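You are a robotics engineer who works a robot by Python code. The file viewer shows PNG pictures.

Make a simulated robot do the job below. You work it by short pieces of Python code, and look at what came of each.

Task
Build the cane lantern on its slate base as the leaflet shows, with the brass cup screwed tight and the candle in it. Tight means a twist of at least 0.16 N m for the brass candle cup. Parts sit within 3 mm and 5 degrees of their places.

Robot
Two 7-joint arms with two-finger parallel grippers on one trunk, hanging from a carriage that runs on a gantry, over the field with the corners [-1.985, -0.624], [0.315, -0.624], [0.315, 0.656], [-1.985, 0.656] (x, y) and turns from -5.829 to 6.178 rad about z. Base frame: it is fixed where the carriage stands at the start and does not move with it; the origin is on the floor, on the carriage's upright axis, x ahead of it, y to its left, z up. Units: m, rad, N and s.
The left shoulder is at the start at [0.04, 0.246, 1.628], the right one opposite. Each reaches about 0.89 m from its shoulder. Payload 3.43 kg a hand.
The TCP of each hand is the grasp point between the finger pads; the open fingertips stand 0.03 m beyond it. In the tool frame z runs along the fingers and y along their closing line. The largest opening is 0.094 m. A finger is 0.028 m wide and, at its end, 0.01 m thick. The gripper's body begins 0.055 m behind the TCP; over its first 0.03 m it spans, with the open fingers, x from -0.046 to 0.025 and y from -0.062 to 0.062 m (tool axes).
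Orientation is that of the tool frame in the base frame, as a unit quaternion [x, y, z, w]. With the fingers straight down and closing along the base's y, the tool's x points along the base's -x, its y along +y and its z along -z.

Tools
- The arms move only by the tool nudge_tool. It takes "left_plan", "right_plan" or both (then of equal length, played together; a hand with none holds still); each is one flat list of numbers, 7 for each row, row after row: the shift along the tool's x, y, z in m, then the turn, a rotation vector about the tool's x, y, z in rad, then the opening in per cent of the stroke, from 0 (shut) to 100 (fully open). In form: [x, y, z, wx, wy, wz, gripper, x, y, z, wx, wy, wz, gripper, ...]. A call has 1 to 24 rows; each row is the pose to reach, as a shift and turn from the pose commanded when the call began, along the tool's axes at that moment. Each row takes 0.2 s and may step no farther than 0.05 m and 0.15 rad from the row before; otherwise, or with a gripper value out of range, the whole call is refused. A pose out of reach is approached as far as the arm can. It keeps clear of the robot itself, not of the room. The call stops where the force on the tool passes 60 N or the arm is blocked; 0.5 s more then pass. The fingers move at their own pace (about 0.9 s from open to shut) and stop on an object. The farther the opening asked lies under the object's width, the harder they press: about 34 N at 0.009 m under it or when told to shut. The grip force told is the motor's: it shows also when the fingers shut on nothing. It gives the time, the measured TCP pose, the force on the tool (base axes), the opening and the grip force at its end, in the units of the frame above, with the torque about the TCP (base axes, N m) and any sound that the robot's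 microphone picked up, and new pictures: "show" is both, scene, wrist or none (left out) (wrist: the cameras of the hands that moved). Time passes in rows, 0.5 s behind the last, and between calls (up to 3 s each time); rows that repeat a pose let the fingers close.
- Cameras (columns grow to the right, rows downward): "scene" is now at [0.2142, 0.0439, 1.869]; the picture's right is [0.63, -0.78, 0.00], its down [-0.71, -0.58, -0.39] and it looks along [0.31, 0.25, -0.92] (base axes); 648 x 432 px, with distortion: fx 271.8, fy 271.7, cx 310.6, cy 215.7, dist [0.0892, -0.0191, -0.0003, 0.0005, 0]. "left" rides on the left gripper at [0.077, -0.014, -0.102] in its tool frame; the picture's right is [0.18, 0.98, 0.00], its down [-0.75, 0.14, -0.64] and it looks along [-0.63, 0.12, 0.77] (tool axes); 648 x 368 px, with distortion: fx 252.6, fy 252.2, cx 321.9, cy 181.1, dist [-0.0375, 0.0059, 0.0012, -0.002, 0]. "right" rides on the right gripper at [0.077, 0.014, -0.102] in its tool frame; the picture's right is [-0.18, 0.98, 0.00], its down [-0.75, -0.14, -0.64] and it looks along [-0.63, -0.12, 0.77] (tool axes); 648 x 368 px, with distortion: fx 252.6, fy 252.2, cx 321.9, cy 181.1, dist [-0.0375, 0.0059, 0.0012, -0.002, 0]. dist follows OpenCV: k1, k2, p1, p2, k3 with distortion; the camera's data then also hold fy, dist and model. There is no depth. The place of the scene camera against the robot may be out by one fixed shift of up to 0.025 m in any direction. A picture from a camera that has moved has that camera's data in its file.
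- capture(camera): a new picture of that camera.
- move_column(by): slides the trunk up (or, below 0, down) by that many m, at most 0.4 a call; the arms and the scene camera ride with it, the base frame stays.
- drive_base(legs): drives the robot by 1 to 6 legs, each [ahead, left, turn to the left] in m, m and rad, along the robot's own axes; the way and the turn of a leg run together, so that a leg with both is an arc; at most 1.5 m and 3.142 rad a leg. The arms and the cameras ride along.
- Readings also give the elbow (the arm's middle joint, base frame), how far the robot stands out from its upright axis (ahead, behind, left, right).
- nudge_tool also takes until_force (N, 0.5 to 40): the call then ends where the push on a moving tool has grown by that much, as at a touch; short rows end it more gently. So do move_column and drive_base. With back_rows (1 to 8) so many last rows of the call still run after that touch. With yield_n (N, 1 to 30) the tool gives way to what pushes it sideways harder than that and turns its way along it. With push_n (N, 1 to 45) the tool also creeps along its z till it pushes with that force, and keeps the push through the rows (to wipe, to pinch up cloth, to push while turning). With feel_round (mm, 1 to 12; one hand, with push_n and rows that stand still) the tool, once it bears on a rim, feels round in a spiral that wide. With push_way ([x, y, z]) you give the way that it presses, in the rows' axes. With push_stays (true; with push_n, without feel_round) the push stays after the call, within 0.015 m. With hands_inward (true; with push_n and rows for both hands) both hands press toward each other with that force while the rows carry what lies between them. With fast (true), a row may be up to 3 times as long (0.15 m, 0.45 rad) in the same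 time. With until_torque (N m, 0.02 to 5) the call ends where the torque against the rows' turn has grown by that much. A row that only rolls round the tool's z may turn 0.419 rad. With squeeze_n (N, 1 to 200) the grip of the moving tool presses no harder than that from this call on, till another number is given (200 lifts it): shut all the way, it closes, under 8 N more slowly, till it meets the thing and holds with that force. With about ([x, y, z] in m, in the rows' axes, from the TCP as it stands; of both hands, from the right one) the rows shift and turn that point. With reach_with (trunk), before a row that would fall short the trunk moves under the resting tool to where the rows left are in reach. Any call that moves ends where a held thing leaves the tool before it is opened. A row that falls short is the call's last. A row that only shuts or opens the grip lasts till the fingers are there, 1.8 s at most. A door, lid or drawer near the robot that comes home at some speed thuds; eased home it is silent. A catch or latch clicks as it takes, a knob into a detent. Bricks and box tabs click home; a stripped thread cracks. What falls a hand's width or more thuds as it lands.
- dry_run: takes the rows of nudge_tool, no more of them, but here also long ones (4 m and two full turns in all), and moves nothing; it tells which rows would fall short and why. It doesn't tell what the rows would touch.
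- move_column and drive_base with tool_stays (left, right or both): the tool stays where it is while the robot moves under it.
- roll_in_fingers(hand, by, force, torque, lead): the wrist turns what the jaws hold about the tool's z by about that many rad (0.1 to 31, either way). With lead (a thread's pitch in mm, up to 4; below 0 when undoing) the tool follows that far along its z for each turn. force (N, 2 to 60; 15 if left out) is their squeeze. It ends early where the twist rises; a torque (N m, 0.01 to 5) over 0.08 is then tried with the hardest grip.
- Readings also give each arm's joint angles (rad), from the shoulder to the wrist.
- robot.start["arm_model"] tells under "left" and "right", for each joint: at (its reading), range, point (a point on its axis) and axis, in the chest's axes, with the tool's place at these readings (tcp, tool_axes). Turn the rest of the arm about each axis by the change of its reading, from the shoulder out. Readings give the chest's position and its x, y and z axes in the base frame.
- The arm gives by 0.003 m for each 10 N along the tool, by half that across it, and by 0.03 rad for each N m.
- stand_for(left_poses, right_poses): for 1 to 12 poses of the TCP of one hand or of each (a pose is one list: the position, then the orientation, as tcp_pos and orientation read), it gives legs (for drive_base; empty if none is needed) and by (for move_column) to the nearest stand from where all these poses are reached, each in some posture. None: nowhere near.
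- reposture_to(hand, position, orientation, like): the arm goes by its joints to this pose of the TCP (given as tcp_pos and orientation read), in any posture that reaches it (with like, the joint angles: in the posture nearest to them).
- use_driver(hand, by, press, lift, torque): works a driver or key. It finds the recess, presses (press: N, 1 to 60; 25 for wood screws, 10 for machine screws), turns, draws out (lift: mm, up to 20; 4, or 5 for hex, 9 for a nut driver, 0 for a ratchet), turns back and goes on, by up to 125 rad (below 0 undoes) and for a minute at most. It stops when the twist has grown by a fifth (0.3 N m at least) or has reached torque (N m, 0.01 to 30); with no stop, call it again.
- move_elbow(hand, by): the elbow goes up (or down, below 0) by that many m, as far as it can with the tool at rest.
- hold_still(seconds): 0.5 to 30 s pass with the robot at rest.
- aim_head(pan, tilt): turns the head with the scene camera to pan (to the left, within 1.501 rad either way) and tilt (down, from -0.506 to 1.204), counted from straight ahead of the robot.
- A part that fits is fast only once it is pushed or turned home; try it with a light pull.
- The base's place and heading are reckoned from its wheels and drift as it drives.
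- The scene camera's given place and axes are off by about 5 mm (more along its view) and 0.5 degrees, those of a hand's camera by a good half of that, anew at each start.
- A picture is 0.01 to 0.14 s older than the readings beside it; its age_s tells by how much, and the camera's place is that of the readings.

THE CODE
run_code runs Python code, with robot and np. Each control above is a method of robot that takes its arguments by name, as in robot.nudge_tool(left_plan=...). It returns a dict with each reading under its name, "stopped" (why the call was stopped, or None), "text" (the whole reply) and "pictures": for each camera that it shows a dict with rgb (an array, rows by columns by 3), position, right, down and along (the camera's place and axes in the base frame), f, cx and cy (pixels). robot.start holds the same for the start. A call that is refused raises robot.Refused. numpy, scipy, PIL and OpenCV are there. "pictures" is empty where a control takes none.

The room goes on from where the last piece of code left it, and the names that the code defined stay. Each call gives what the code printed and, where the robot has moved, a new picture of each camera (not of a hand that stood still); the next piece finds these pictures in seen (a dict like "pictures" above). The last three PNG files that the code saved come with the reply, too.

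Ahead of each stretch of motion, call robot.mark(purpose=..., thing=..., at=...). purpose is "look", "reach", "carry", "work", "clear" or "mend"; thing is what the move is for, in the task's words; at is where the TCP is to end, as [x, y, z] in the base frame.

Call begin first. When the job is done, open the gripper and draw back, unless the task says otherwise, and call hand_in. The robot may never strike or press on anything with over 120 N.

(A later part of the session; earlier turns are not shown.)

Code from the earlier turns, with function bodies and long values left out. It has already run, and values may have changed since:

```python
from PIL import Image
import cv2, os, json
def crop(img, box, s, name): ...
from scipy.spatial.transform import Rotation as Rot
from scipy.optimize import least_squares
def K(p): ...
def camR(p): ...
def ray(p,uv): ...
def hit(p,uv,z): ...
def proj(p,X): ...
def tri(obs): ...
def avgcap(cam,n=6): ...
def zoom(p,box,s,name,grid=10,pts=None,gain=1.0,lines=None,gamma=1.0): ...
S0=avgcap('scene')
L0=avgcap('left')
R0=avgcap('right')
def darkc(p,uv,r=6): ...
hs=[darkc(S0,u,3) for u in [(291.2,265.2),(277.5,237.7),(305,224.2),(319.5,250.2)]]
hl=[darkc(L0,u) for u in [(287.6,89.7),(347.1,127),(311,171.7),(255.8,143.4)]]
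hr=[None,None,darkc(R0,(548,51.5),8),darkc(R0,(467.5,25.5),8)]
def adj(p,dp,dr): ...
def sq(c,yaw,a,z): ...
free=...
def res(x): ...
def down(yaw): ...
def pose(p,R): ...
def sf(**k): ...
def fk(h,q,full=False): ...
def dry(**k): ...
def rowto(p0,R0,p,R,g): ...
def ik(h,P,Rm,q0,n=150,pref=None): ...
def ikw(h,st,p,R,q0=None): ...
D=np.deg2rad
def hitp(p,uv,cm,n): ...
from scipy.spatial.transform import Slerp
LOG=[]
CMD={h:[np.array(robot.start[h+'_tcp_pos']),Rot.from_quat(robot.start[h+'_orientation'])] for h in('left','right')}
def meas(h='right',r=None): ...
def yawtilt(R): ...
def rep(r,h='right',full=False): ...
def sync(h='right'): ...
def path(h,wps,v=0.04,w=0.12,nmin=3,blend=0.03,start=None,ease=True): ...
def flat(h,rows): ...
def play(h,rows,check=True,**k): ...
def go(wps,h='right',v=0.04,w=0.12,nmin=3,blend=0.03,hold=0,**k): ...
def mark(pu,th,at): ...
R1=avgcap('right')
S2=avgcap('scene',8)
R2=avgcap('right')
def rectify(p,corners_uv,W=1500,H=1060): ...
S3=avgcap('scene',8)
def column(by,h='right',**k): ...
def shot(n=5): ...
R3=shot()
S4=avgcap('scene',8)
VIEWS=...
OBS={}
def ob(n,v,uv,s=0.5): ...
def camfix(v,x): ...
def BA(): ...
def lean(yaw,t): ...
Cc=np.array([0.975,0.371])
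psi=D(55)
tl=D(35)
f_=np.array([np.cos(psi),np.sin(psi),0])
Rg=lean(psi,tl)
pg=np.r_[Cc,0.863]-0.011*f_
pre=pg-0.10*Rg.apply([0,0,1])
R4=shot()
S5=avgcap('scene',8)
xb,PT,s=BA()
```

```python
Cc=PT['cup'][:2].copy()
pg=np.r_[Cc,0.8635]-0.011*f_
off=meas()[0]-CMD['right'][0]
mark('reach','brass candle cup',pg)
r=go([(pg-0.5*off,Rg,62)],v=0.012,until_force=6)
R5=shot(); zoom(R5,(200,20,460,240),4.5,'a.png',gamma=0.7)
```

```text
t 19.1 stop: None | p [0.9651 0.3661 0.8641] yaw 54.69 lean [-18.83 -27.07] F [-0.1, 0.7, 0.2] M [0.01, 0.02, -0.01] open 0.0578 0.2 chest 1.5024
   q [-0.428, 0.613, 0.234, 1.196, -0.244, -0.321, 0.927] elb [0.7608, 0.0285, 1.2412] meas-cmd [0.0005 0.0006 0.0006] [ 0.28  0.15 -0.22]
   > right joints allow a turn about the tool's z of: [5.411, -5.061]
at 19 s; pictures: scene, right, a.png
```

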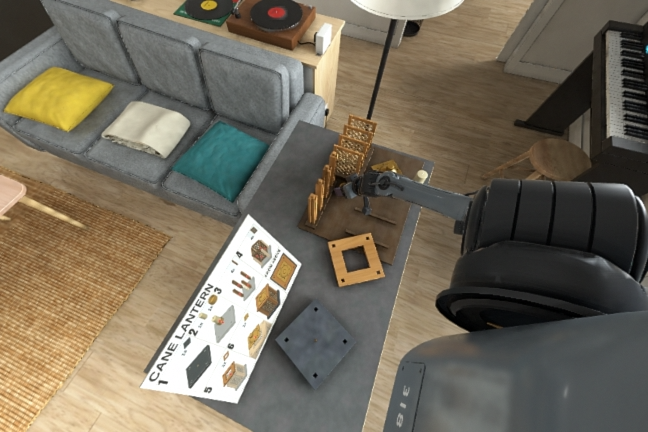

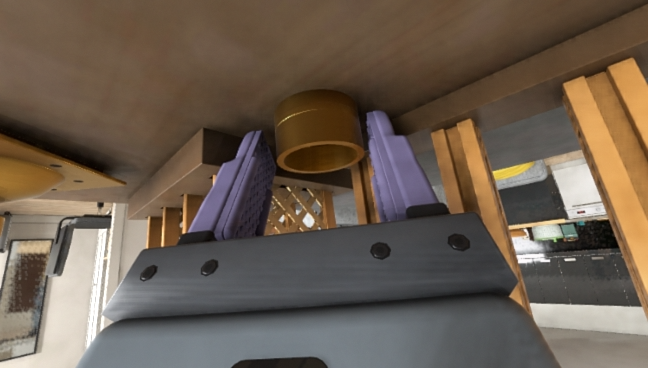

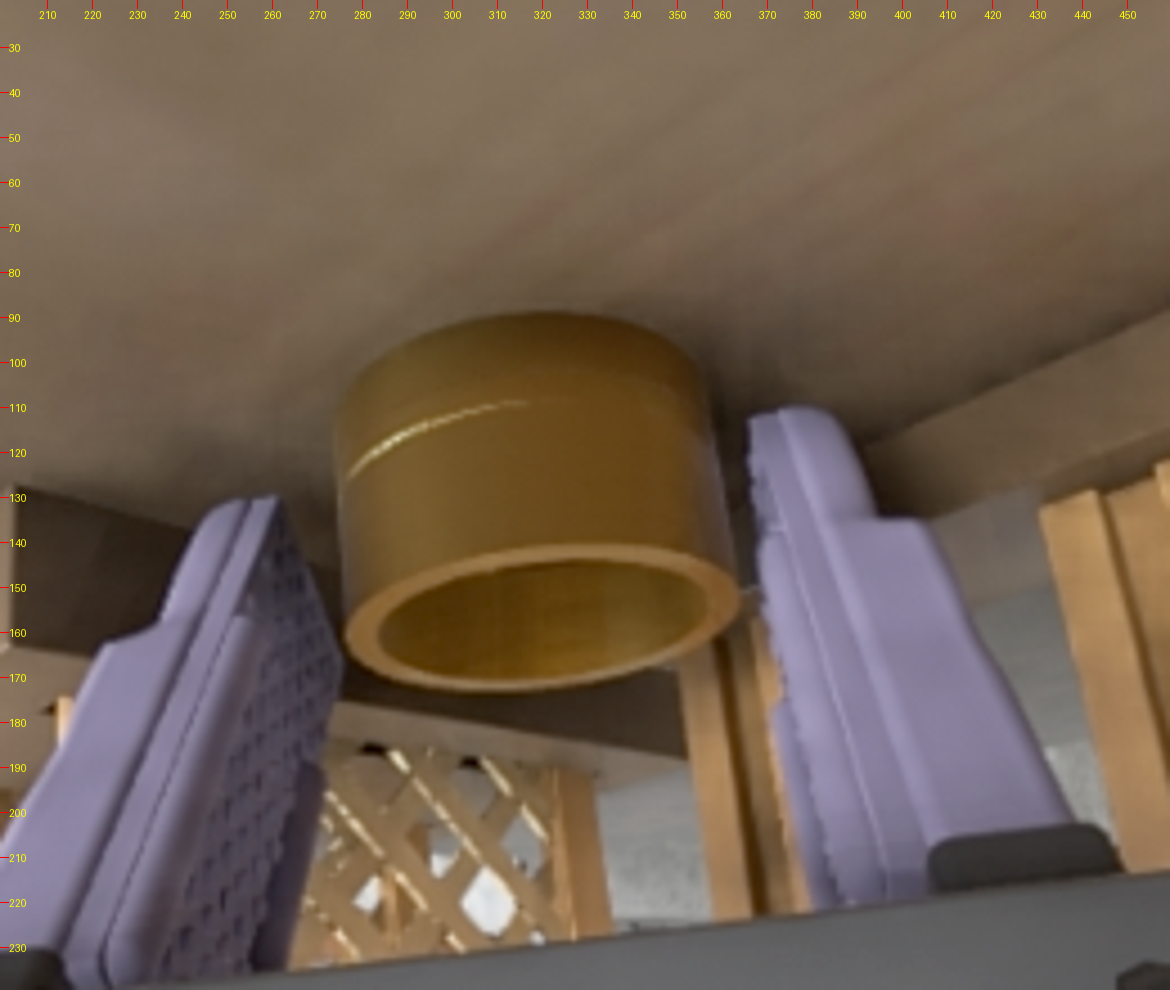

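```python
def grip(g,h='right',n=1,**k):
    p,R=CMD[h]; return play(h,[(p,R,g)]*n,check=False,**k)
r=grip(0,squeeze_n=20)
R6=shot()
pA=CMD['right'][0].copy(); dxy=np.array([0.955-Cc[0],0.312-Cc[1],0])
if 0.036<r['right_opening']<0.047:
    mark('carry','brass candle cup',pA+dxy)
    r=go([(pA+[0,0,0.007]+0.1*dxy,Rg,0),(pA+[0,0,0.007]+0.9*dxy,Rg,0),(pA+dxy+[0,0,0.0003],Rg,0)],v=0.015,blend=0.005,hold=2)
R7=shot(); zoom(R7,(200,20,460,240),4.5,'a.png',gamma=0.7)
```

```text
t 20.4 stop: None | p [0.965  0.3662 0.864 ] yaw 54.85 lean [-18.85 -27.02] F [0.5, -0.4, 0.5] M [-0.01, 0.0, -0.03] open 0.0457 20.7 chest 1.5024
   q [-0.428, 0.613, 0.232, 1.196, -0.243, -0.323, 0.925] elb [0.7608, 0.0285, 1.2412] meas-cmd [0.0004 0.0007 0.0005] [ 0.17  0.06 -0.1 ]
   > right joints allow a turn about the tool's z of: [5.411, -5.061]
t 22.3 stop: None | p [0.9513 0.3093 0.8707] yaw 54.85 lean [-19.27 -27.68] F [0.0, 3.5, 9.4] M [0.3, -0.04, -0.06] open 0.0447 20.0 chest 1.5027
   q [-0.621, 0.565, 0.3, 1.339, -0.194, -0.284, 0.927] elb [0.7498, -0.0245, 1.2578] meas-cmd [0.0032 0.006  0.0069] [ 0.97 -0.47 -0.09]
   > right joints allow a turn about the tool's z of: [5.411, -5.061]
at 22 s; pictures: scene, right, a.png
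```

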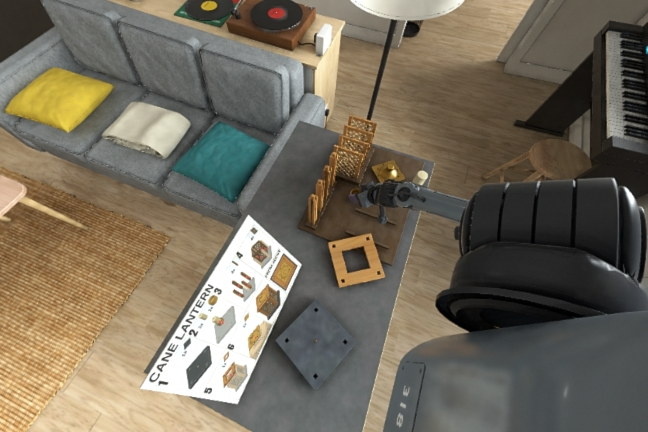

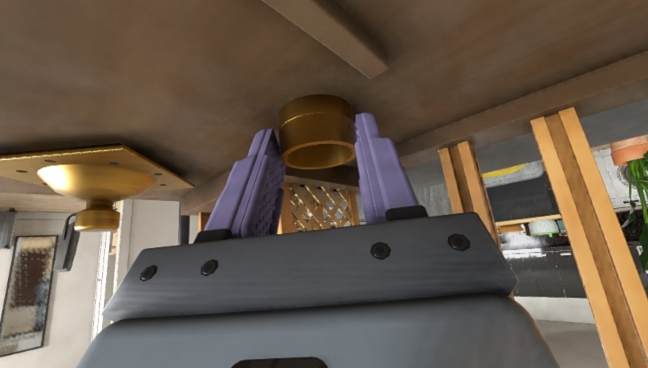

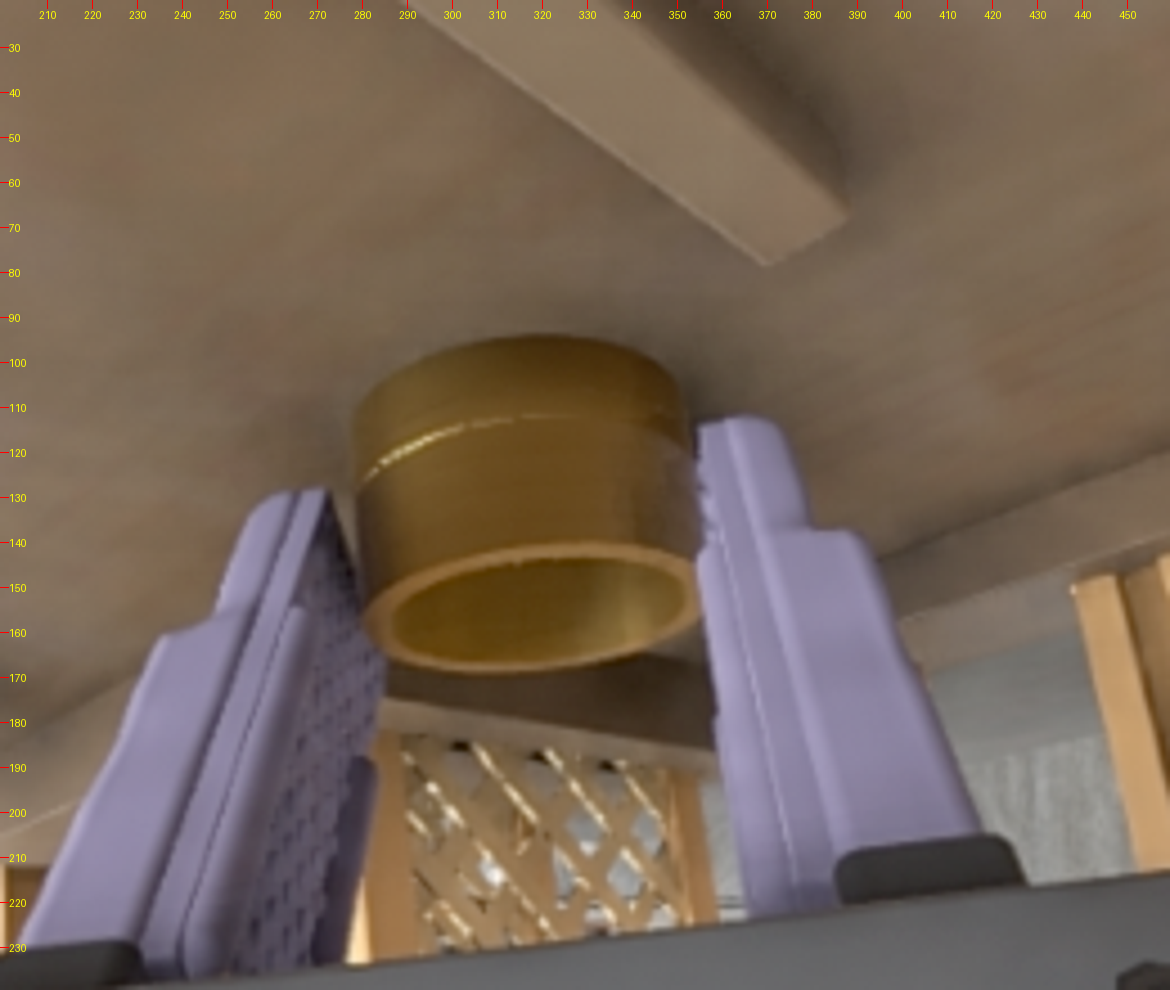

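```python
from scipy.ndimage import map_coordinates, gaussian_filter
HE=xb[12:18].copy()
def cal(p,he=None):
    he=HE if he is None else he
    return adj(p,camR(p)@he[:3],he[3:])
def circ(c,r,n=(0,0,1),N=72):
    n=np.array(n,float);n/=np.linalg.norm(n);a=np.cross(n,[1,0,0.01]);a/=np.linalg.norm(a);b=np.cross(n,a);t=np.linspace(0,2*np.pi,N+1)
    return np.array(c)+r*(np.cos(t)[:,None]*a+np.sin(t)[:,None]*b)
ims=[]
for i,(p,c_) in enumerate([(R5,Cc),(R6,Cc),(R7,Cc+dxy[:2])]):
    q=cal(p); Ls=[proj(q,circ([c_[0],c_[1],z],rr)) for z,rr in((0.8533,0.022),(0.826,0.022))]
    ims.append(zoom(p,(250,70,390,200),4.5,'t.png',gamma=0.7,lines=Ls))
W=Image.new('RGB',(ims[0].width*3,ims[0].height))
for i,m in enumerate(ims): W.paste(m,(i*m.width,0))
W.save('a.png'); os.remove('t.png')
```

```text
at 22 s; pictures: a.png
```

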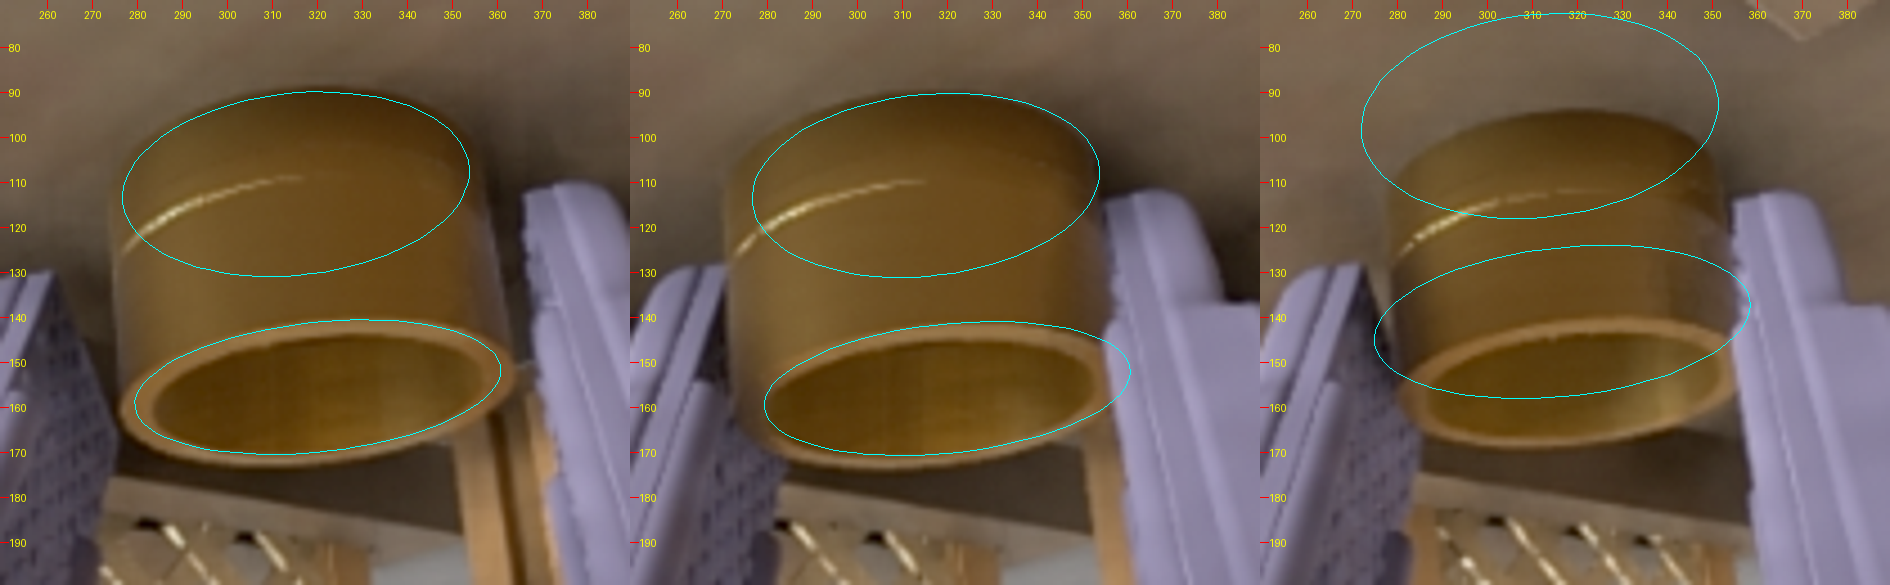

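```python
def edges(p,uv,nrm,rng=2.5,ch=None,sign=0,sig=0.5):
    """sub-pixel edge search along normals; returns offsets and strengths"""
    img=p['rgb'].astype(float)
    t=np.arange(-rng,rng+1e-6,0.1); U=uv[:,0,None]+t*nrm[:,0,None]; V=uv[:,1,None]+t*nrm[:,1,None]
    chs=[img[...,k] for k in range(3)] if ch is None else [img@np.array(ch,float)]
    gs=[]
    for g in chs:
        g=gaussian_filter(g,sig)
        f=lambda d:map_coordinates(g,[V+d*nrm[:,1,None],U+d*nrm[:,0,None]],order=3,mode='nearest')
        gs.append(f(.4)-f(-.4))
    G=np.sqrt(sum(a*a for a in gs)) if (ch is None or np.all(sign==0)) else gs[0]*np.reshape(sign,(-1,1))
    k=G.argmax(1); ok=(k>0)&(k<len(t)-1)
    return t[k],np.where(ok,G.max(1),0)
from scipy.spatial import cKDTree
def curve_dist(pts,curve):
    d=curve[1:]-curve[:-1]; w=pts[:,None]-curve[None,:-1]; s=np.clip((w*d).sum(2)/(d*d).sum(1),0,1)
    e=w-s[...,None]*d; L=np.linalg.norm(e,axis=2); k=L.argmin(1); i=np.arange(len(pts))
    return L[i,k]*np.sign(d[k,0]*w[i,k,1]-d[k,1]*w[i,k,0])
def cupfit(p,rim,foot,x0,r=None,h=None,up=False):
    q=cal(p)
    def res(x):
        n=np.array([0,0,1.]) if up else np.array([x[3],x[4],1]); n/=np.linalg.norm(n); rr=r or x[5]; hh=h or x[6]
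        return np.r_[curve_dist(np.array(rim,float),proj(q,circ(x[:3],rr,n))),curve_dist(np.array(foot,float),proj(q,circ(x[:3]-hh*n,rr,n))),(x-x0)*1e-2]
    s=least_squares(res,x0); return s.x,np.round(s.fun[:-7],1)
rim5=[(276.2,161),(290,148.3),(310,141.7),(330,140.2),(350,142.7),(363.7,153),(350,165),(330,171),(310,173),(290,171)]
foot5=[(280,102),(290,95.3),(305,90.2),(320,88.6),(335,90.3),(348,96.5)]
rim4=[(300.7,91),(310,77.5),(330,71.2),(348,75.5),(356.3,86),(345,99.8),(325,105.6),(308,101.8)]; foot4=[(305,51.5),(315,45),(329,42.5),(342,46)]
q4,q5=cal(R4),cal(R5)
def res(x):
    o=[]
    for q,rim,foot in((q4,rim4,foot4),(q5,rim5,foot5)):
        o+=[curve_dist(np.array(rim,float),proj(q,circ(x[:3],x[3]))),curve_dist(np.array(foot,float),proj(q,circ(x[:3]-[0,0,x[4]],x[3])))]
    return np.concatenate(o)
s=least_squares(res,[.9716,.3742,.8533,.0235,.027]); print(s.x,np.round(s.fun,1)); rc,hc=s.x[3:]
rim7=[(280.3,158),(290,148),(310,141.5),(330,139.9),(348,143),(352,157),(335,165.3),(310,168.9),(290,166.3)]
foot7=[(282,105),(292,98.8),(305,95),(320,93.5),(335,95.5),(346,101.5)]
x7,e=cupfit(R7,rim7,foot7,np.array([.96,.33,.855,0,0,rc,hc]),rc,hc); print(x7,e)
for nm,p,X in(('5',R5,s.x[:3]),('7',R7,x7[:3])):
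    print(nm,'rim centre in tool',p['tcp'][1].inv().apply(X-p['tcp'][0]))
```

```text
[0.9746 0.3773 0.8525 0.0243 0.0284] [-0.5 -0.   0.2 -0.8  0.2 -0.6 -0.2 -0.6 -1.  -0.4 -0.2 -0.5  0.2 -0.1  0.8  0.5  0.   0.4  0.2  0.5  0.7  0.5  0.1  0.3  0.5  0.5  0.2 -0.8]
[ 0.9711  0.3299  0.8517 -0.0098  0.0052  0.0243  0.0284] [-1.  -0.2  0.2 -0.  -0.8 -0.5  0.4  0.4 -0.3  0.3  0.4  0.2  0.2  0.1 -0.4]
5 rim centre in tool [-0.0053 -0.0014  0.0179]
7 rim centre in tool [-0.0116 -0.0044  0.0319]
at 22 s; pictures: none, as the robot has not moved
```

```python
def toolcam(p,he=None):
    q=cal(p,he); P,R=p['tcp']; o=dict(q); o['position']=R.inv().apply(q['position']-P)
    for k in('right','down','along'): o[k]=R.inv().apply(q[k])
    return o
for nm,p in(('R2',R2),('R3',R3),('R4',R4),('R5',R5),('R7',R7)):
    t=toolcam(p,np.zeros(6)); print(nm,t['position'],t['right'],t['along'])
R0['tcp']=meas('right',robot.start); R0['open']=0.094; R2['open']=0.066
ims=[]
for p in (R0,R3,R5,R7):
    o=p['open']; Ls=[]; P_=[]
    for s_ in(-1,1):
        quad=np.array([[.014,s_*o/2,-.03],[.014,s_*o/2,.03],[-.014,s_*o/2,.03],[-.014,s_*o/2,-.03]])
        Ls.append(proj(toolcam(p),quad)); P_+=list(proj(toolcam(p,np.zeros(6)),quad[1:3]))
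    ims.append(zoom(p,(205,90,445,230),4,'t.png',gamma=0.8,lines=Ls,pts=P_))
W=Image.new('RGB',(ims[0].width*2,ims[0].height*2))
for i,m in enumerate(ims): W.paste(m,((i%2)*m.width,(i//2)*m.height))
W.save('a.png'); os.remove('t.png')
```

```text
R2 [ 0.0777  0.0129 -0.1018] [-0.1854  0.9827  0.0001] [-0.6318 -0.1192  0.7659]
R3 [ 0.0768  0.0123 -0.1026] [-0.183   0.9831  0.001 ] [-0.6329 -0.1186  0.7651]
R4 [ 0.0746  0.0142 -0.1024] [-0.1819  0.9833  0.0008] [-0.6308 -0.1174  0.767 ]
R5 [ 0.0767  0.0139 -0.1011] [-0.1802  0.9836  0.0012] [-0.6323 -0.1167  0.7659]
R7 [ 0.0775  0.0132 -0.1012] [-0.1825  0.9832 -0.0008] [-0.6312 -0.1165  0.7669]
at 22 s; pictures: a.png
```

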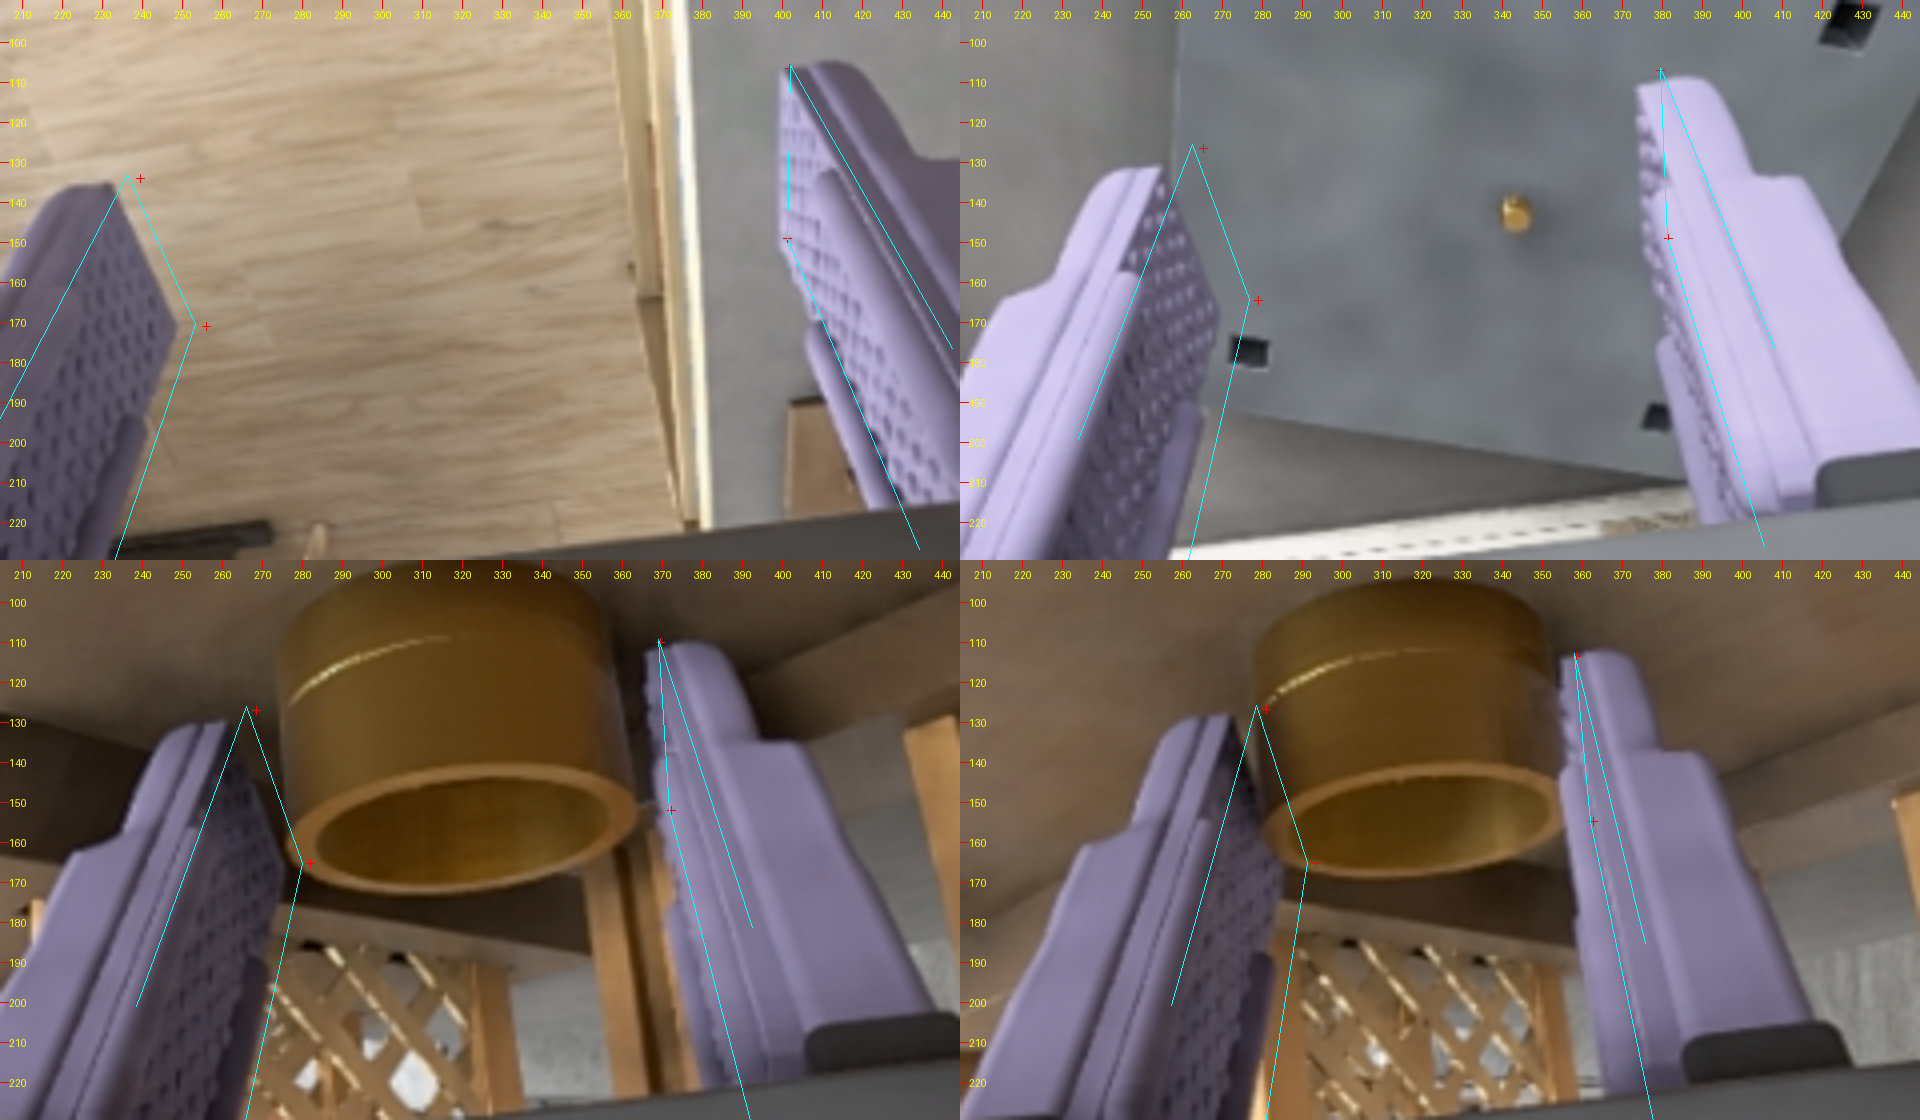

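```python
def fkw(r,h='right'):
    P,Rm=fk(h,r[h+'_joint angles']); C=np.array(r['chest axes']).T
    return np.array(r['chest position'])+C@P, Rot.from_matrix(C@Rm)
MP=np.array([0.077,0.014,-0.102]); MR=np.mean([camR(toolcam(p,np.zeros(6))) for p in (R0,R2,R3,R4,R5,R6,R7)],0); MR=Rot.from_matrix(MR)
def tcp_from_cam(p):
    R=Rot.from_matrix(camR(p))*MR.inv(); return np.array(p['position'])-R.apply(MP),R
for nm,p in(('R0',R0),('R1',R1),('R2',R2),('R3',R3),('R4',R4),('R5',R5),('R6',R6),('R7',R7)):
    P,R=tcp_from_cam(p); rr=[l for l in LOG+[robot.start] if np.allclose(l['right_tcp_pos'],p['tcp'][0])][0]
    print(nm,'read',p['tcp'][0],'cam-read',P-p['tcp'][0],'fk-read',fkw(rr)[0]-p['tcp'][0],'rot',np.round(np.degrees((R*p['tcp'][1].inv()).as_rotvec()),2))
print(seen['right']['position'],R7['position'],[robot.capture(camera='right')['pictures']['right']['position'] for i in range(3)])
```

```text
R0 read [0.4646 0.0071 1.105 ] cam-read [-0.001   0.0004 -0.0005] fk-read [-0.0012  0.002  -0.0004] rot [-0.05 -0.01 -0.08]
R1 read [ 0.1343 -0.1309  1.0905] cam-read [ 0.0001  0.0008 -0.0014] fk-read [-0.0007  0.0027 -0.0009] rot [-0.04  0.04 -0.03]
R2 read [0.4463 0.215  1.091 ] cam-read [ 0.0012 -0.0007 -0.0002] fk-read [ 0.0007 -0.0014 -0.0012] rot [ 0.01  0.04 -0.15]
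R3 read [0.4456 0.2138 0.9649] cam-read [0.0018 0.0003 0.0007] fk-read [ 0.0027  0.0001 -0.0002] rot [ 0.08 -0.03 -0.01]
R4 read [0.937  0.3144 0.9449] cam-read [0.0008 0.0015 0.0016] fk-read [-0.0002  0.0009 -0.0004] rot [-0.08  0.03  0.05]
R5 read [0.9651 0.3661 0.8641] cam-read [ 0.0004  0.0007 -0.0005] fk-read [ 0.0002  0.0001 -0.    ] rot [-0.06 -0.09  0.11]
R6 read [0.965  0.3662 0.864 ] cam-read [ 0.0005  0.0006 -0.0006] fk-read [-0.0001 -0.0005 -0.0004] rot [ 0.   -0.07 -0.  ]
R7 read [0.9513 0.3093 0.8707] cam-read [ 0.0005 -0.0003 -0.0011] fk-read [-0.0001 -0.0015 -0.0002] rot [-0.01  0.09  0.08]
[0.8703 0.2168 0.9069] [0.8703 0.2168 0.9069] [array([0.8703, 0.2168, 0.9069]), array([0.8703, 0.2168, 0.9069]), array([0.8703, 0.2168, 0.9069])]
at 22 s; pictures: none, as the robot has not moved
```

```python
allR=[R0,R1,R2,R3,R4,R5,R7]
print(np.mean([toolcam(p,np.zeros(6))['position'] for p in allR],0))
MP=np.array([0.0768,0.0137,-0.1019])
for p in allR+[R6]: p['tcp']=tcp_from_cam(p)
_meas=meas
def meas(h='right',r=None):
    if h=='right': return tcp_from_cam(robot.capture(camera='right')['pictures']['right'])
    return _meas(h,r)
TC=toolcam(R5,np.zeros(6))
def tcam(he=None):
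    he=HE if he is None else he
    return adj(TC,camR(TC)@he[:3],he[3:])
FING=[(0.094,-1,1,(232.5,135)),(0.094,1,1,(399.3,106.8)),(0.094,-1,-1,(248.7,171.5)),(0.094,1,-1,(399.2,151.5)),(0.066,-1,1,(254.5,131)),(0.066,1,1,(373.6,111)),(0.066,-1,-1,(269.3,168)),(0.0579,-1,1,(261,129.5)),(0.0579,1,1,(366,112.5))]
VIEWS['R5']=(R5,'R',1); VIEWS['R7']=(R7,'R',1)
ob('rkT','R5',(202.7,163.3),.7); ob('rkB','R5',(203.2,127),.7); ob('p3a','R5',(430.5,132.7),.7)
ob('p3a','R7',(437.7,150.3),.7); ob('rail','R7',(370,78.5),.7); ob('rail','R2',(75.5,166.3),1); ob('rail','R3',(16.5,218),1)
def BA(extra=None):
    names=[n for n in OBS if len(OBS[n])>1]
    X0=np.concatenate([tri([(VIEWS[v][0],uv) for v,(uv,s) in OBS[n].items()])[0] for n in names])
    pri=np.array([.004]*3+[.006]*3+[.002]*3+[.004]*3+[.002]*3+[.004]*3+[.012]*3+[.01,.01,.02]+[.0007,.001,.0007])
    def res(x):
        r=[x[:27]/pri]; X=dict(zip(names,x[27:].reshape(-1,3)))
        for v in VIEWS:
            ns=[n for n in names if v in OBS[n]]
            if ns: r.append(((proj(camfix(v,x),[X[n] for n in ns])-np.array([OBS[n][v][0] for n in ns]))/np.array([OBS[n][v][1] for n in ns])[:,None]).ravel())
        H=np.array([X['h%d'%i] for i in range(4)]); r.append((H[:,2]-H[:,2].mean())/.0003)
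        for H in (H,np.array([X['f%d'%i] for i in range(4)])):
            L=np.linalg.norm(H-np.roll(H,1,0),axis=1); r.append((L-L.mean())/.0002); r.append([(np.linalg.norm(H[0]-H[2])-np.linalg.norm(H[1]-H[3]))/.0002])
        F=np.array([[sx*(.014+x[24]),sy*(o/2+x[26]),.03+x[25]] for o,sy,sx,uv in FING])
        r.append((proj(tcam(x[12:18]),F)-np.array([a[3] for a in FING])).ravel()/0.7)
        if extra: r.append(extra(x,X))
        return np.concatenate(r)
    s=least_squares(res,np.r_[np.zeros(27),X0],loss='soft_l1',f_scale=2,x_scale=0.003)
    return s.x,dict(zip(names,s.x[27:].reshape(-1,3))),s
xb,PT,s=BA(); print(s.cost,len(s.fun)); print(xb[:27].reshape(-1,3)); print(np.round(s.fun[-18:]*.7,1)); HE=xb[12:18].copy()
for n in PT: print(n,PT[n],{v:np.round(proj(camfix(v,xb),PT[n])[0]-OBS[n][v][0],1).tolist() for v in OBS[n] if v[0]=='R'})
q4,q5=cal(R4),cal(R5)
def res(x):
    o=[]
    for q,rim,foot in((q4,rim4,foot4),(q5,rim5,foot5)):
        o+=[curve_dist(np.array(rim,float),proj(q,circ(x[:3],x[3]))),curve_dist(np.array(foot,float),proj(q,circ(x[:3]-[0,0,x[4]],x[3])))]
    return np.concatenate(o)
s=least_squares(res,[.9716,.3742,.8533,.0235,.027]); print(s.x,np.round(s.fun,1)); rc,hc=s.x[3:]
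x7,e=cupfit(R7,rim7,foot7,np.array([.96,.33,.855,0,0,rc,hc]),rc,hc); print(x7,e)
for nm,p,X in(('5',R5,s.x[:3]),('7',R7,x7[:3])):
    print(nm,'rim centre in tool',p['tcp'][1].inv().apply(X-p['tcp'][0]))
```

```text
[ 0.0769  0.0137 -0.1016]
56.22273564950642 269
[[ 0.0038 -0.0001  0.0005]
 [-0.0025  0.0025 -0.0015]
 [ 0.0009  0.0012 -0.0004]
 [-0.0027  0.005  -0.0032]
 [ 0.0035 -0.0024  0.002 ]
 [-0.0036  0.0006 -0.0077]
 [ 0.001  -0.0009 -0.0049]
 [-0.0004  0.0007 -0.0021]
 [-0.0001 -0.0005  0.0007]]
[-0.8 -0.6  0.3  0.5  0.2  0.2 -0.2 -1.2  0.2 -0.4 -0.1  0.4  0.3  0.7  0.4 -0.1 -0.   0.1]
h0 [0.3539 0.2394 0.8448] {'R2': [0.2, -0.1], 'R3': [-0.2, 0.2]}
h1 [0.4017 0.352  0.8449] {'R2': [0.0, 0.0]}
h2 [0.5143 0.3043 0.8449] {'R0': [0.1, 0.0], 'R2': [0.3, 0.1], 'R3': [-0.2, -0.2]}
h3 [0.4666 0.1916 0.8449] {'R0': [0.2, 0.1], 'R2': [0.2, 0.2], 'R3': [-0.0, -0.2]}
f0 [0.6354 0.2578 0.8337] {'R2': [0.3, 0.3], 'R3': [-0.6, -0.3], 'R0': [-0.2, -0.1]}
f1 [0.7341 0.3292 0.8434] {'R2': [0.4, 0.2], 'R3': [-0.4, -0.0], 'R0': [-0.1, -0.2]}
f2 [0.8054 0.23   0.8491] {'R2': [0.4, 0.4], 'R3': [-0.7, -0.4]}
f3 [0.7066 0.1586 0.8394] {'R2': [0.4, 0.2], 'R3': [-0.4, -0.4]}
cup [0.9677 0.3738 0.8533] {'R2': [0.7, -0.3], 'R3': [-1.5, -0.1], 'R4': [-0.0, 0.1]}
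t2 [0.8566 0.4364 1.0218] {'R2': [0.1, -0.0], 'R0': [0.0, -0.0]}
t3 [0.9152 0.4361 1.0225] {'R2': [0.4, 0.4], 'R0': [-0.5, 0.2]}
t4 [0.9742 0.4351 1.0227] {'R2': [0.3, 0.9], 'R0': [-0.7, -0.1]}
t1 [0.8023 0.4414 1.0116] {}
pk1b [1.0351 0.347  0.8475] {'R2': [0.2, 0.2], 'R4': [-0.2, 0.1]}
pk1t+ [1.031  0.4516 0.9964] {'R2': [3.0, 1.6]}
pk1t- [1.0217 0.3444 1.0029] {}
pk4t+ [1.1965 0.4549 0.9834] {}
pk4t- [1.1708 0.3444 1.0072] {}
candle [1.1057 0.1252 0.8987] {}
knob [1.1154 0.2417 0.8758] {'R4': [0.2, -0.2]}
trayc [0.7536 0.1223 0.8273] {'R2': [-0.0, 0.0]}
rkT [1.0182 0.3324 0.8475] {'R4': [0.1, -0.2], 'R2': [-0.9, 0.4], 'R5': [0.2, -0.3]}
rkB [1.0193 0.3327 0.8252] {'R4': [-0.8, -0.4], 'R2': [0.3, -0.0], 'R5': [0.6, 0.9]}
p3a [0.9247 0.4246 0.8416] {'R4': [0.0, -0.5], 'R2': [0.8, -0.2], 'R3': [0.1, -0.3], 'R5': [-0.4, 1.0], 'R7': [0.3, 0.1]}
p3b [0.9038 0.4257 0.8417] {'R4': [-0.0, -0.0], 'R2': [0.6, 0.7], 'R3': [-0.6, -0.0], 'R0': [-0.2, -0.5]}
p4b [0.9651 0.4263 0.8419] {'R4': [-0.0, -0.1], 'R2': [0.0, 0.5], 'R3': [-0.2, -0.0], 'R0': [0.1, -0.4]}
rail [0.9164 0.315  0.8317] {'R7': [-0.1, -0.1], 'R2': [2.7, 0.7], 'R3': [-1.4, 0.3]}
[0.9715 0.3779 0.8516 0.0242 0.0283] [-0.5 -0.   0.2 -0.8  0.2 -0.6 -0.2 -0.5 -0.9 -0.4 -0.2 -0.5  0.1 -0.2  0.8  0.5  0.   0.4  0.2  0.5  0.6  0.5  0.1  0.3  0.5  0.5  0.2 -0.8]
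[ 0.9679  0.3305  0.8508 -0.0107  0.0068  0.0242  0.0283] [-1.  -0.2  0.2 -0.  -0.8 -0.5  0.4  0.4 -0.3  0.3  0.4  0.2  0.2  0.1 -0.4]
5 rim centre in tool [-0.0035  0.0012  0.0171]
7 rim centre in tool [-0.0109 -0.0012  0.0311]
at 22 s; pictures: none, as the robot has not moved
```

```python
C2=np.array([0.965,0.327]); pU=np.r_[C2,0.8615]; RU=down(D(-5))
mark('reach','brass candle cup',pU)
p_,R_=meas(); p1=p_+[-0.001,-0.002,0.0]
r=play('right',[(p1,Rg,74)]*3,check=False)
r=go([((p1+pU)/2+[0,0,0.004],Slerp([0,1],Rot.concatenate([Rg,RU]))(0.5),74),(pU,RU,68)],w=0.11,until_force=6)
R8=shot(); q=cal(R8)
zoom(R8,(220,50,420,220),6,'a.png',gamma=0.7,lines=[proj(q,circ([*C2,z],0.0236)) for z in(0.853,0.826)])
```

```text
t 23.2 stop: None | p [0.9514 0.3063 0.8695] yaw 54.91 lean [-18.68 -27.04] F [0.5, 1.0, -0.4] M [0.05, 0.02, 0.01] open 0.0705 0.0 chest 1.5024
   q [-0.62, 0.574, 0.304, 1.335, -0.213, -0.295, 0.934] elb [0.7536, -0.023, 1.2568] meas-cmd [ 0.001  -0.0006 -0.    ] [ 0.15  0.21 -0.01]
   > right joints allow a turn about the tool's z of: [5.411, -5.061]
t 26.2 stop: None | p [0.9662 0.3285 0.8614] yaw -4.91 lean [ 0.19 -0.09] F [-0.3, -0.7, 0.3] M [0.01, -0.03, 0.02] open 0.0641 0.1 chest 1.5038
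   q [-0.051, 0.539, 0.693, 0.841, -0.878, -0.981, 1.674] elb [0.7546, 0.1287, 1.2221] meas-cmd [ 0.0012  0.0015 -0.0001] [0.09 0.19 0.09]
   > right joints allow a turn about the tool's z of: [4.538, -6.283]
at 26 s; pictures: scene, right, a.png
```

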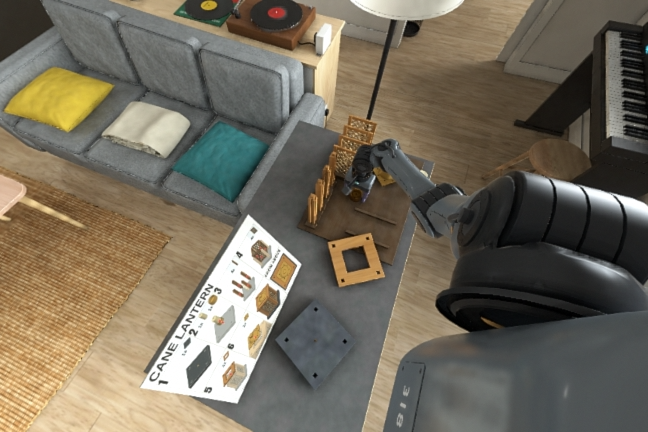

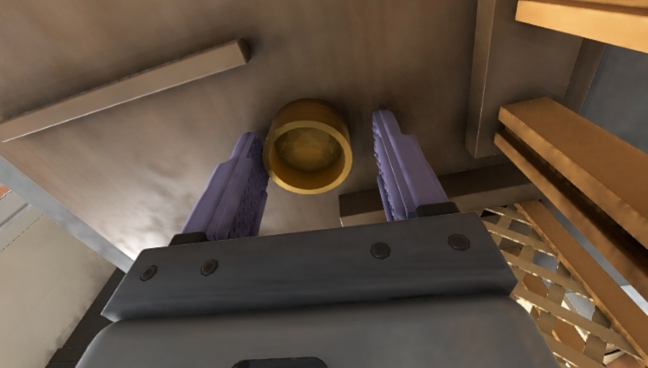

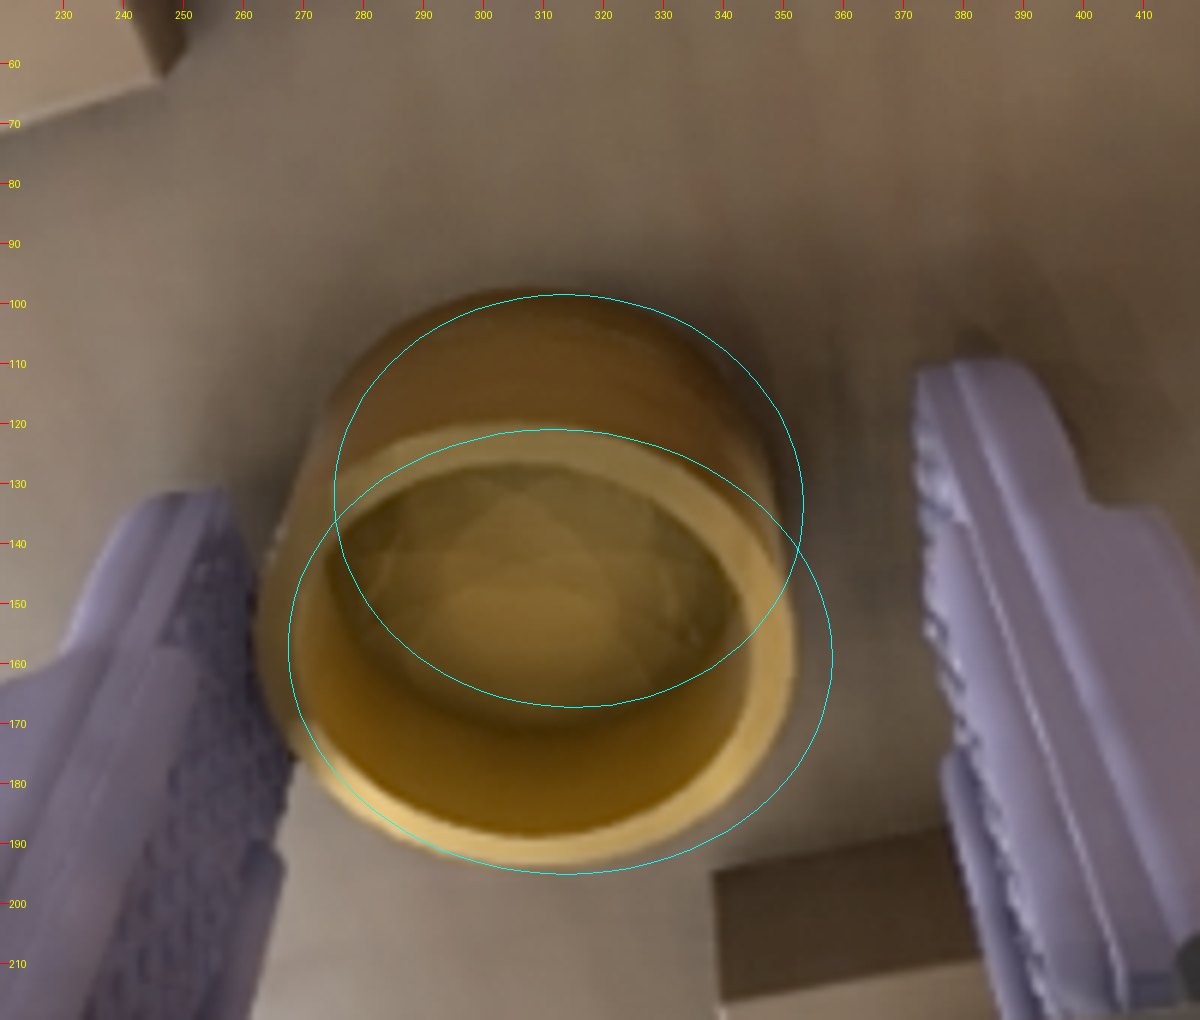

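```python
def refine_circle(p,c,r,n=(0,0,1),sel=None,rng=2.0,thr=4):
    q=cal(p); uv=proj(q,circ(c,r,n)); tg=np.gradient(uv,axis=0); nr=np.c_[tg[:,1],-tg[:,0]]; nr/=np.linalg.norm(nr,axis=1)[:,None]
    t,g=edges(p,uv,nr,rng); ok=g>thr
    if sel is not None: ok&=sel(uv)
    return (uv+t[:,None]*nr)[ok]
rim8=[(262.2,155),(275,131),(290,122.3),(306,119.8),(325,123.3),(342,135),(351.7,157),(345,178),(330,189),(308,193.7),(288,189.7),(274,181)]
foot8=[(280,108.5),(292,100.5),(307,97.2),(322,99.7),(335,107.5)]
x8,e=cupfit(R8,rim8,foot8,np.array([.965,.324,.853,0,0,.0236,.027]),up=True); print(x8,e)
for rr in(0.023,0.0235,0.024):
    x8,e=cupfit(R8,rim8,foot8,np.array([.965,.324,.853,0,0,.0236,.027]),r=rr,up=True); print(rr,x8,np.abs(e).mean(),'tool',R8['tcp'][1].inv().apply(x8[:3]-R8['tcp'][0]))
VIEWS['R8']=(R8,'R',1); ob('rkB','R8',(338,194.7),.7); ob('rkT','R8',(339.7,216.7),.7); OBS['rail'].pop('R2'); OBS['rail'].pop('R3'); ob('rail','R8',(247,62.3),.7)
xb,PT,s=BA(); print(s.cost,len(s.fun)); print(xb[12:18])
for n in ('rkB','rkT','rail','cup','h0'): print(n,PT[n],{v:np.round(proj(camfix(v,xb),PT[n])[0]-OBS[n][v][0],1).tolist() for v in OBS[n] if v[0]=='R'})
```

```text
[ 1.0022  0.3093  0.7948 -0.     -0.      0.0358  0.0421] [-0.  -0.7  0.   0.3  0.5  0.  -0.2  0.1 -0.2  0.   0.1  0.2  0.   0.1  0.3  0.  -0.5]
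0.023 [0.9626 0.3247 0.8542 0.     0.     0.0236 0.027 ] 0.18823529411764706 tool [ 0.0033 -0.0042  0.0072]
0.0235 [0.9641 0.3241 0.8519 0.     0.     0.0236 0.0276] 0.18823529411764706 tool [ 0.0017 -0.0046  0.0095]
0.024 [0.9657 0.3235 0.8496 0.     0.     0.0236 0.0282] 0.18823529411764706 tool [ 0.0001 -0.0051  0.0118]
55.788516833182776 271
[ 0.0035 -0.0017  0.0007 -0.002   0.0007 -0.0071]
rkB [1.0155 0.3304 0.8278] {'R4': [-0.4, -0.9], 'R2': [0.4, -0.1], 'R5': [0.2, 1.1], 'R8': [0.2, 0.5]}
rkT [1.0155 0.3306 0.8491] {'R4': [0.4, -0.6], 'R2': [-0.6, 0.2], 'R5': [-0.1, -0.1], 'R8': [0.2, 0.5]}
rail [0.9132 0.3094 0.8362] {'R7': [-0.1, 0.0], 'R8': [0.0, -0.1]}
cup [0.9664 0.3724 0.8545] {'R2': [0.8, -0.3], 'R3': [-1.6, -0.1], 'R4': [-0.0, 0.2]}
h0 [0.3538 0.2385 0.8467] {'R2': [0.1, -0.1], 'R3': [-0.1, 0.1]}
at 26 s; pictures: none, as the robot has not moved
```

```python
HE=xb[12:18].copy()
def aim(p,R=None,h='right',k=1.0):
    """command that should bring the measured pose to (p,R)"""
    pm,Rm=meas(h); pc,Rc=CMD[h]
    return pc+(np.array(p)-pm)*k, (Rc if R is None else R*Rm.inv()*Rc)
pc,Rc=aim([0.9628,0.3246,0.8612])
mark('reach','brass candle cup',[0.9628,0.3246,0.8612])
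r=play('right',[(pc,Rc,62),(pc,Rc,58),(pc,Rc,0),(pc,Rc,0)],check=False,squeeze_n=20)
R9=shot(); q=cal(R9); P_,R_=R9['tcp']
zoom(R9,(220,50,420,220),6,'a.png',gamma=0.7,lines=[proj(q,circ([*P_[:2],z],0.023)) for z in(0.8542,0.827)])
```

```text
t 27.7 stop: None | p [0.9635 0.324  0.8619] yaw -5.01 lean [ 0.18 -0.01] F [0.1, 1.1, 0.0] M [0.02, 0.04, 0.03] open 0.0453 19.5 chest 1.5038
   q [-0.066, 0.529, 0.7, 0.864, -0.887, -0.984, 1.684] elb [0.7524, 0.1224, 1.2227] meas-cmd [0.0019 0.0009 0.0006] [ 0.01  0.18 -0.01]
   > right joints allow a turn about the tool's z of: [4.538, -6.109]
at 28 s; pictures: scene, right, a.png
```

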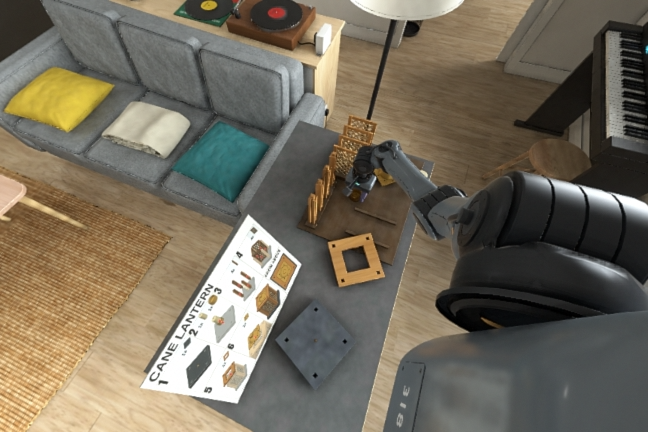

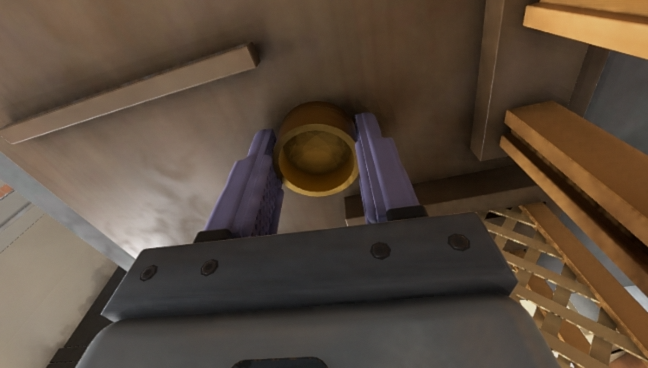

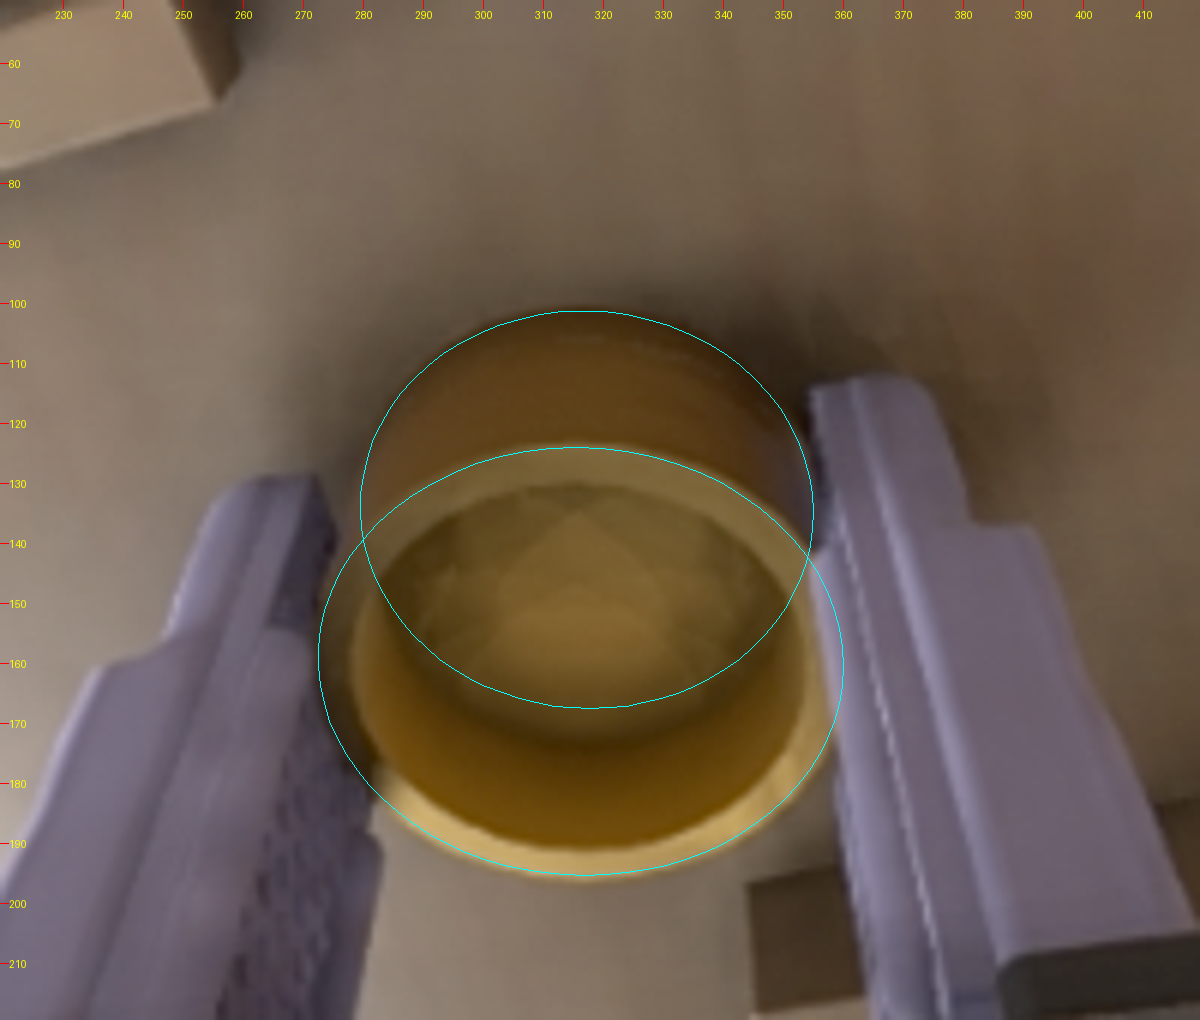

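```python
BC=np.mean([PT['h%d'%i] for i in range(4)],0); print(BC)
ya=D(112); pv=np.r_[BC[:2]-0.035*np.array([np.cos(ya),np.sin(ya)]),0.95]
mark('carry','brass candle cup',[BC[0],BC[1],0.89])
p_=CMD['right'][0]
r=go([(p_+[-0.003,-0.003,0.05],RU,0),([0.88,0.28,0.95],down(D(10)),0),(pv,down(ya),0)],v=0.04,w=0.13,blend=0.025)
R10=shot(); S6=avgcap('scene',6)
zoom(R10,(180,0,470,240),4.5,'a.png',pts=proj(cal(R10),[PT['h%d'%i] for i in range(4)]))
```

```text
[0.4338 0.2708 0.8467]
t 32.4 stop: None | p [0.4492 0.2357 0.9504] yaw 111.82 lean [-0.02  0.03] F [-0.3, -0.5, -1.7] M [-0.02, -0.02, -0.03] open 0.0453 19.8 chest 1.5027
   q [-0.367, 0.421, -0.532, 2.049, -1.211, -1.414, 1.459] elb [0.6849, 0.0315, 1.199] meas-cmd [ 0.0023 -0.0026  0.0004] [-0.03 -0.02 -0.18]
   > right joints allow a turn about the tool's z of: [4.363, -5.934]
at 32 s; pictures: scene, right, a.png
```

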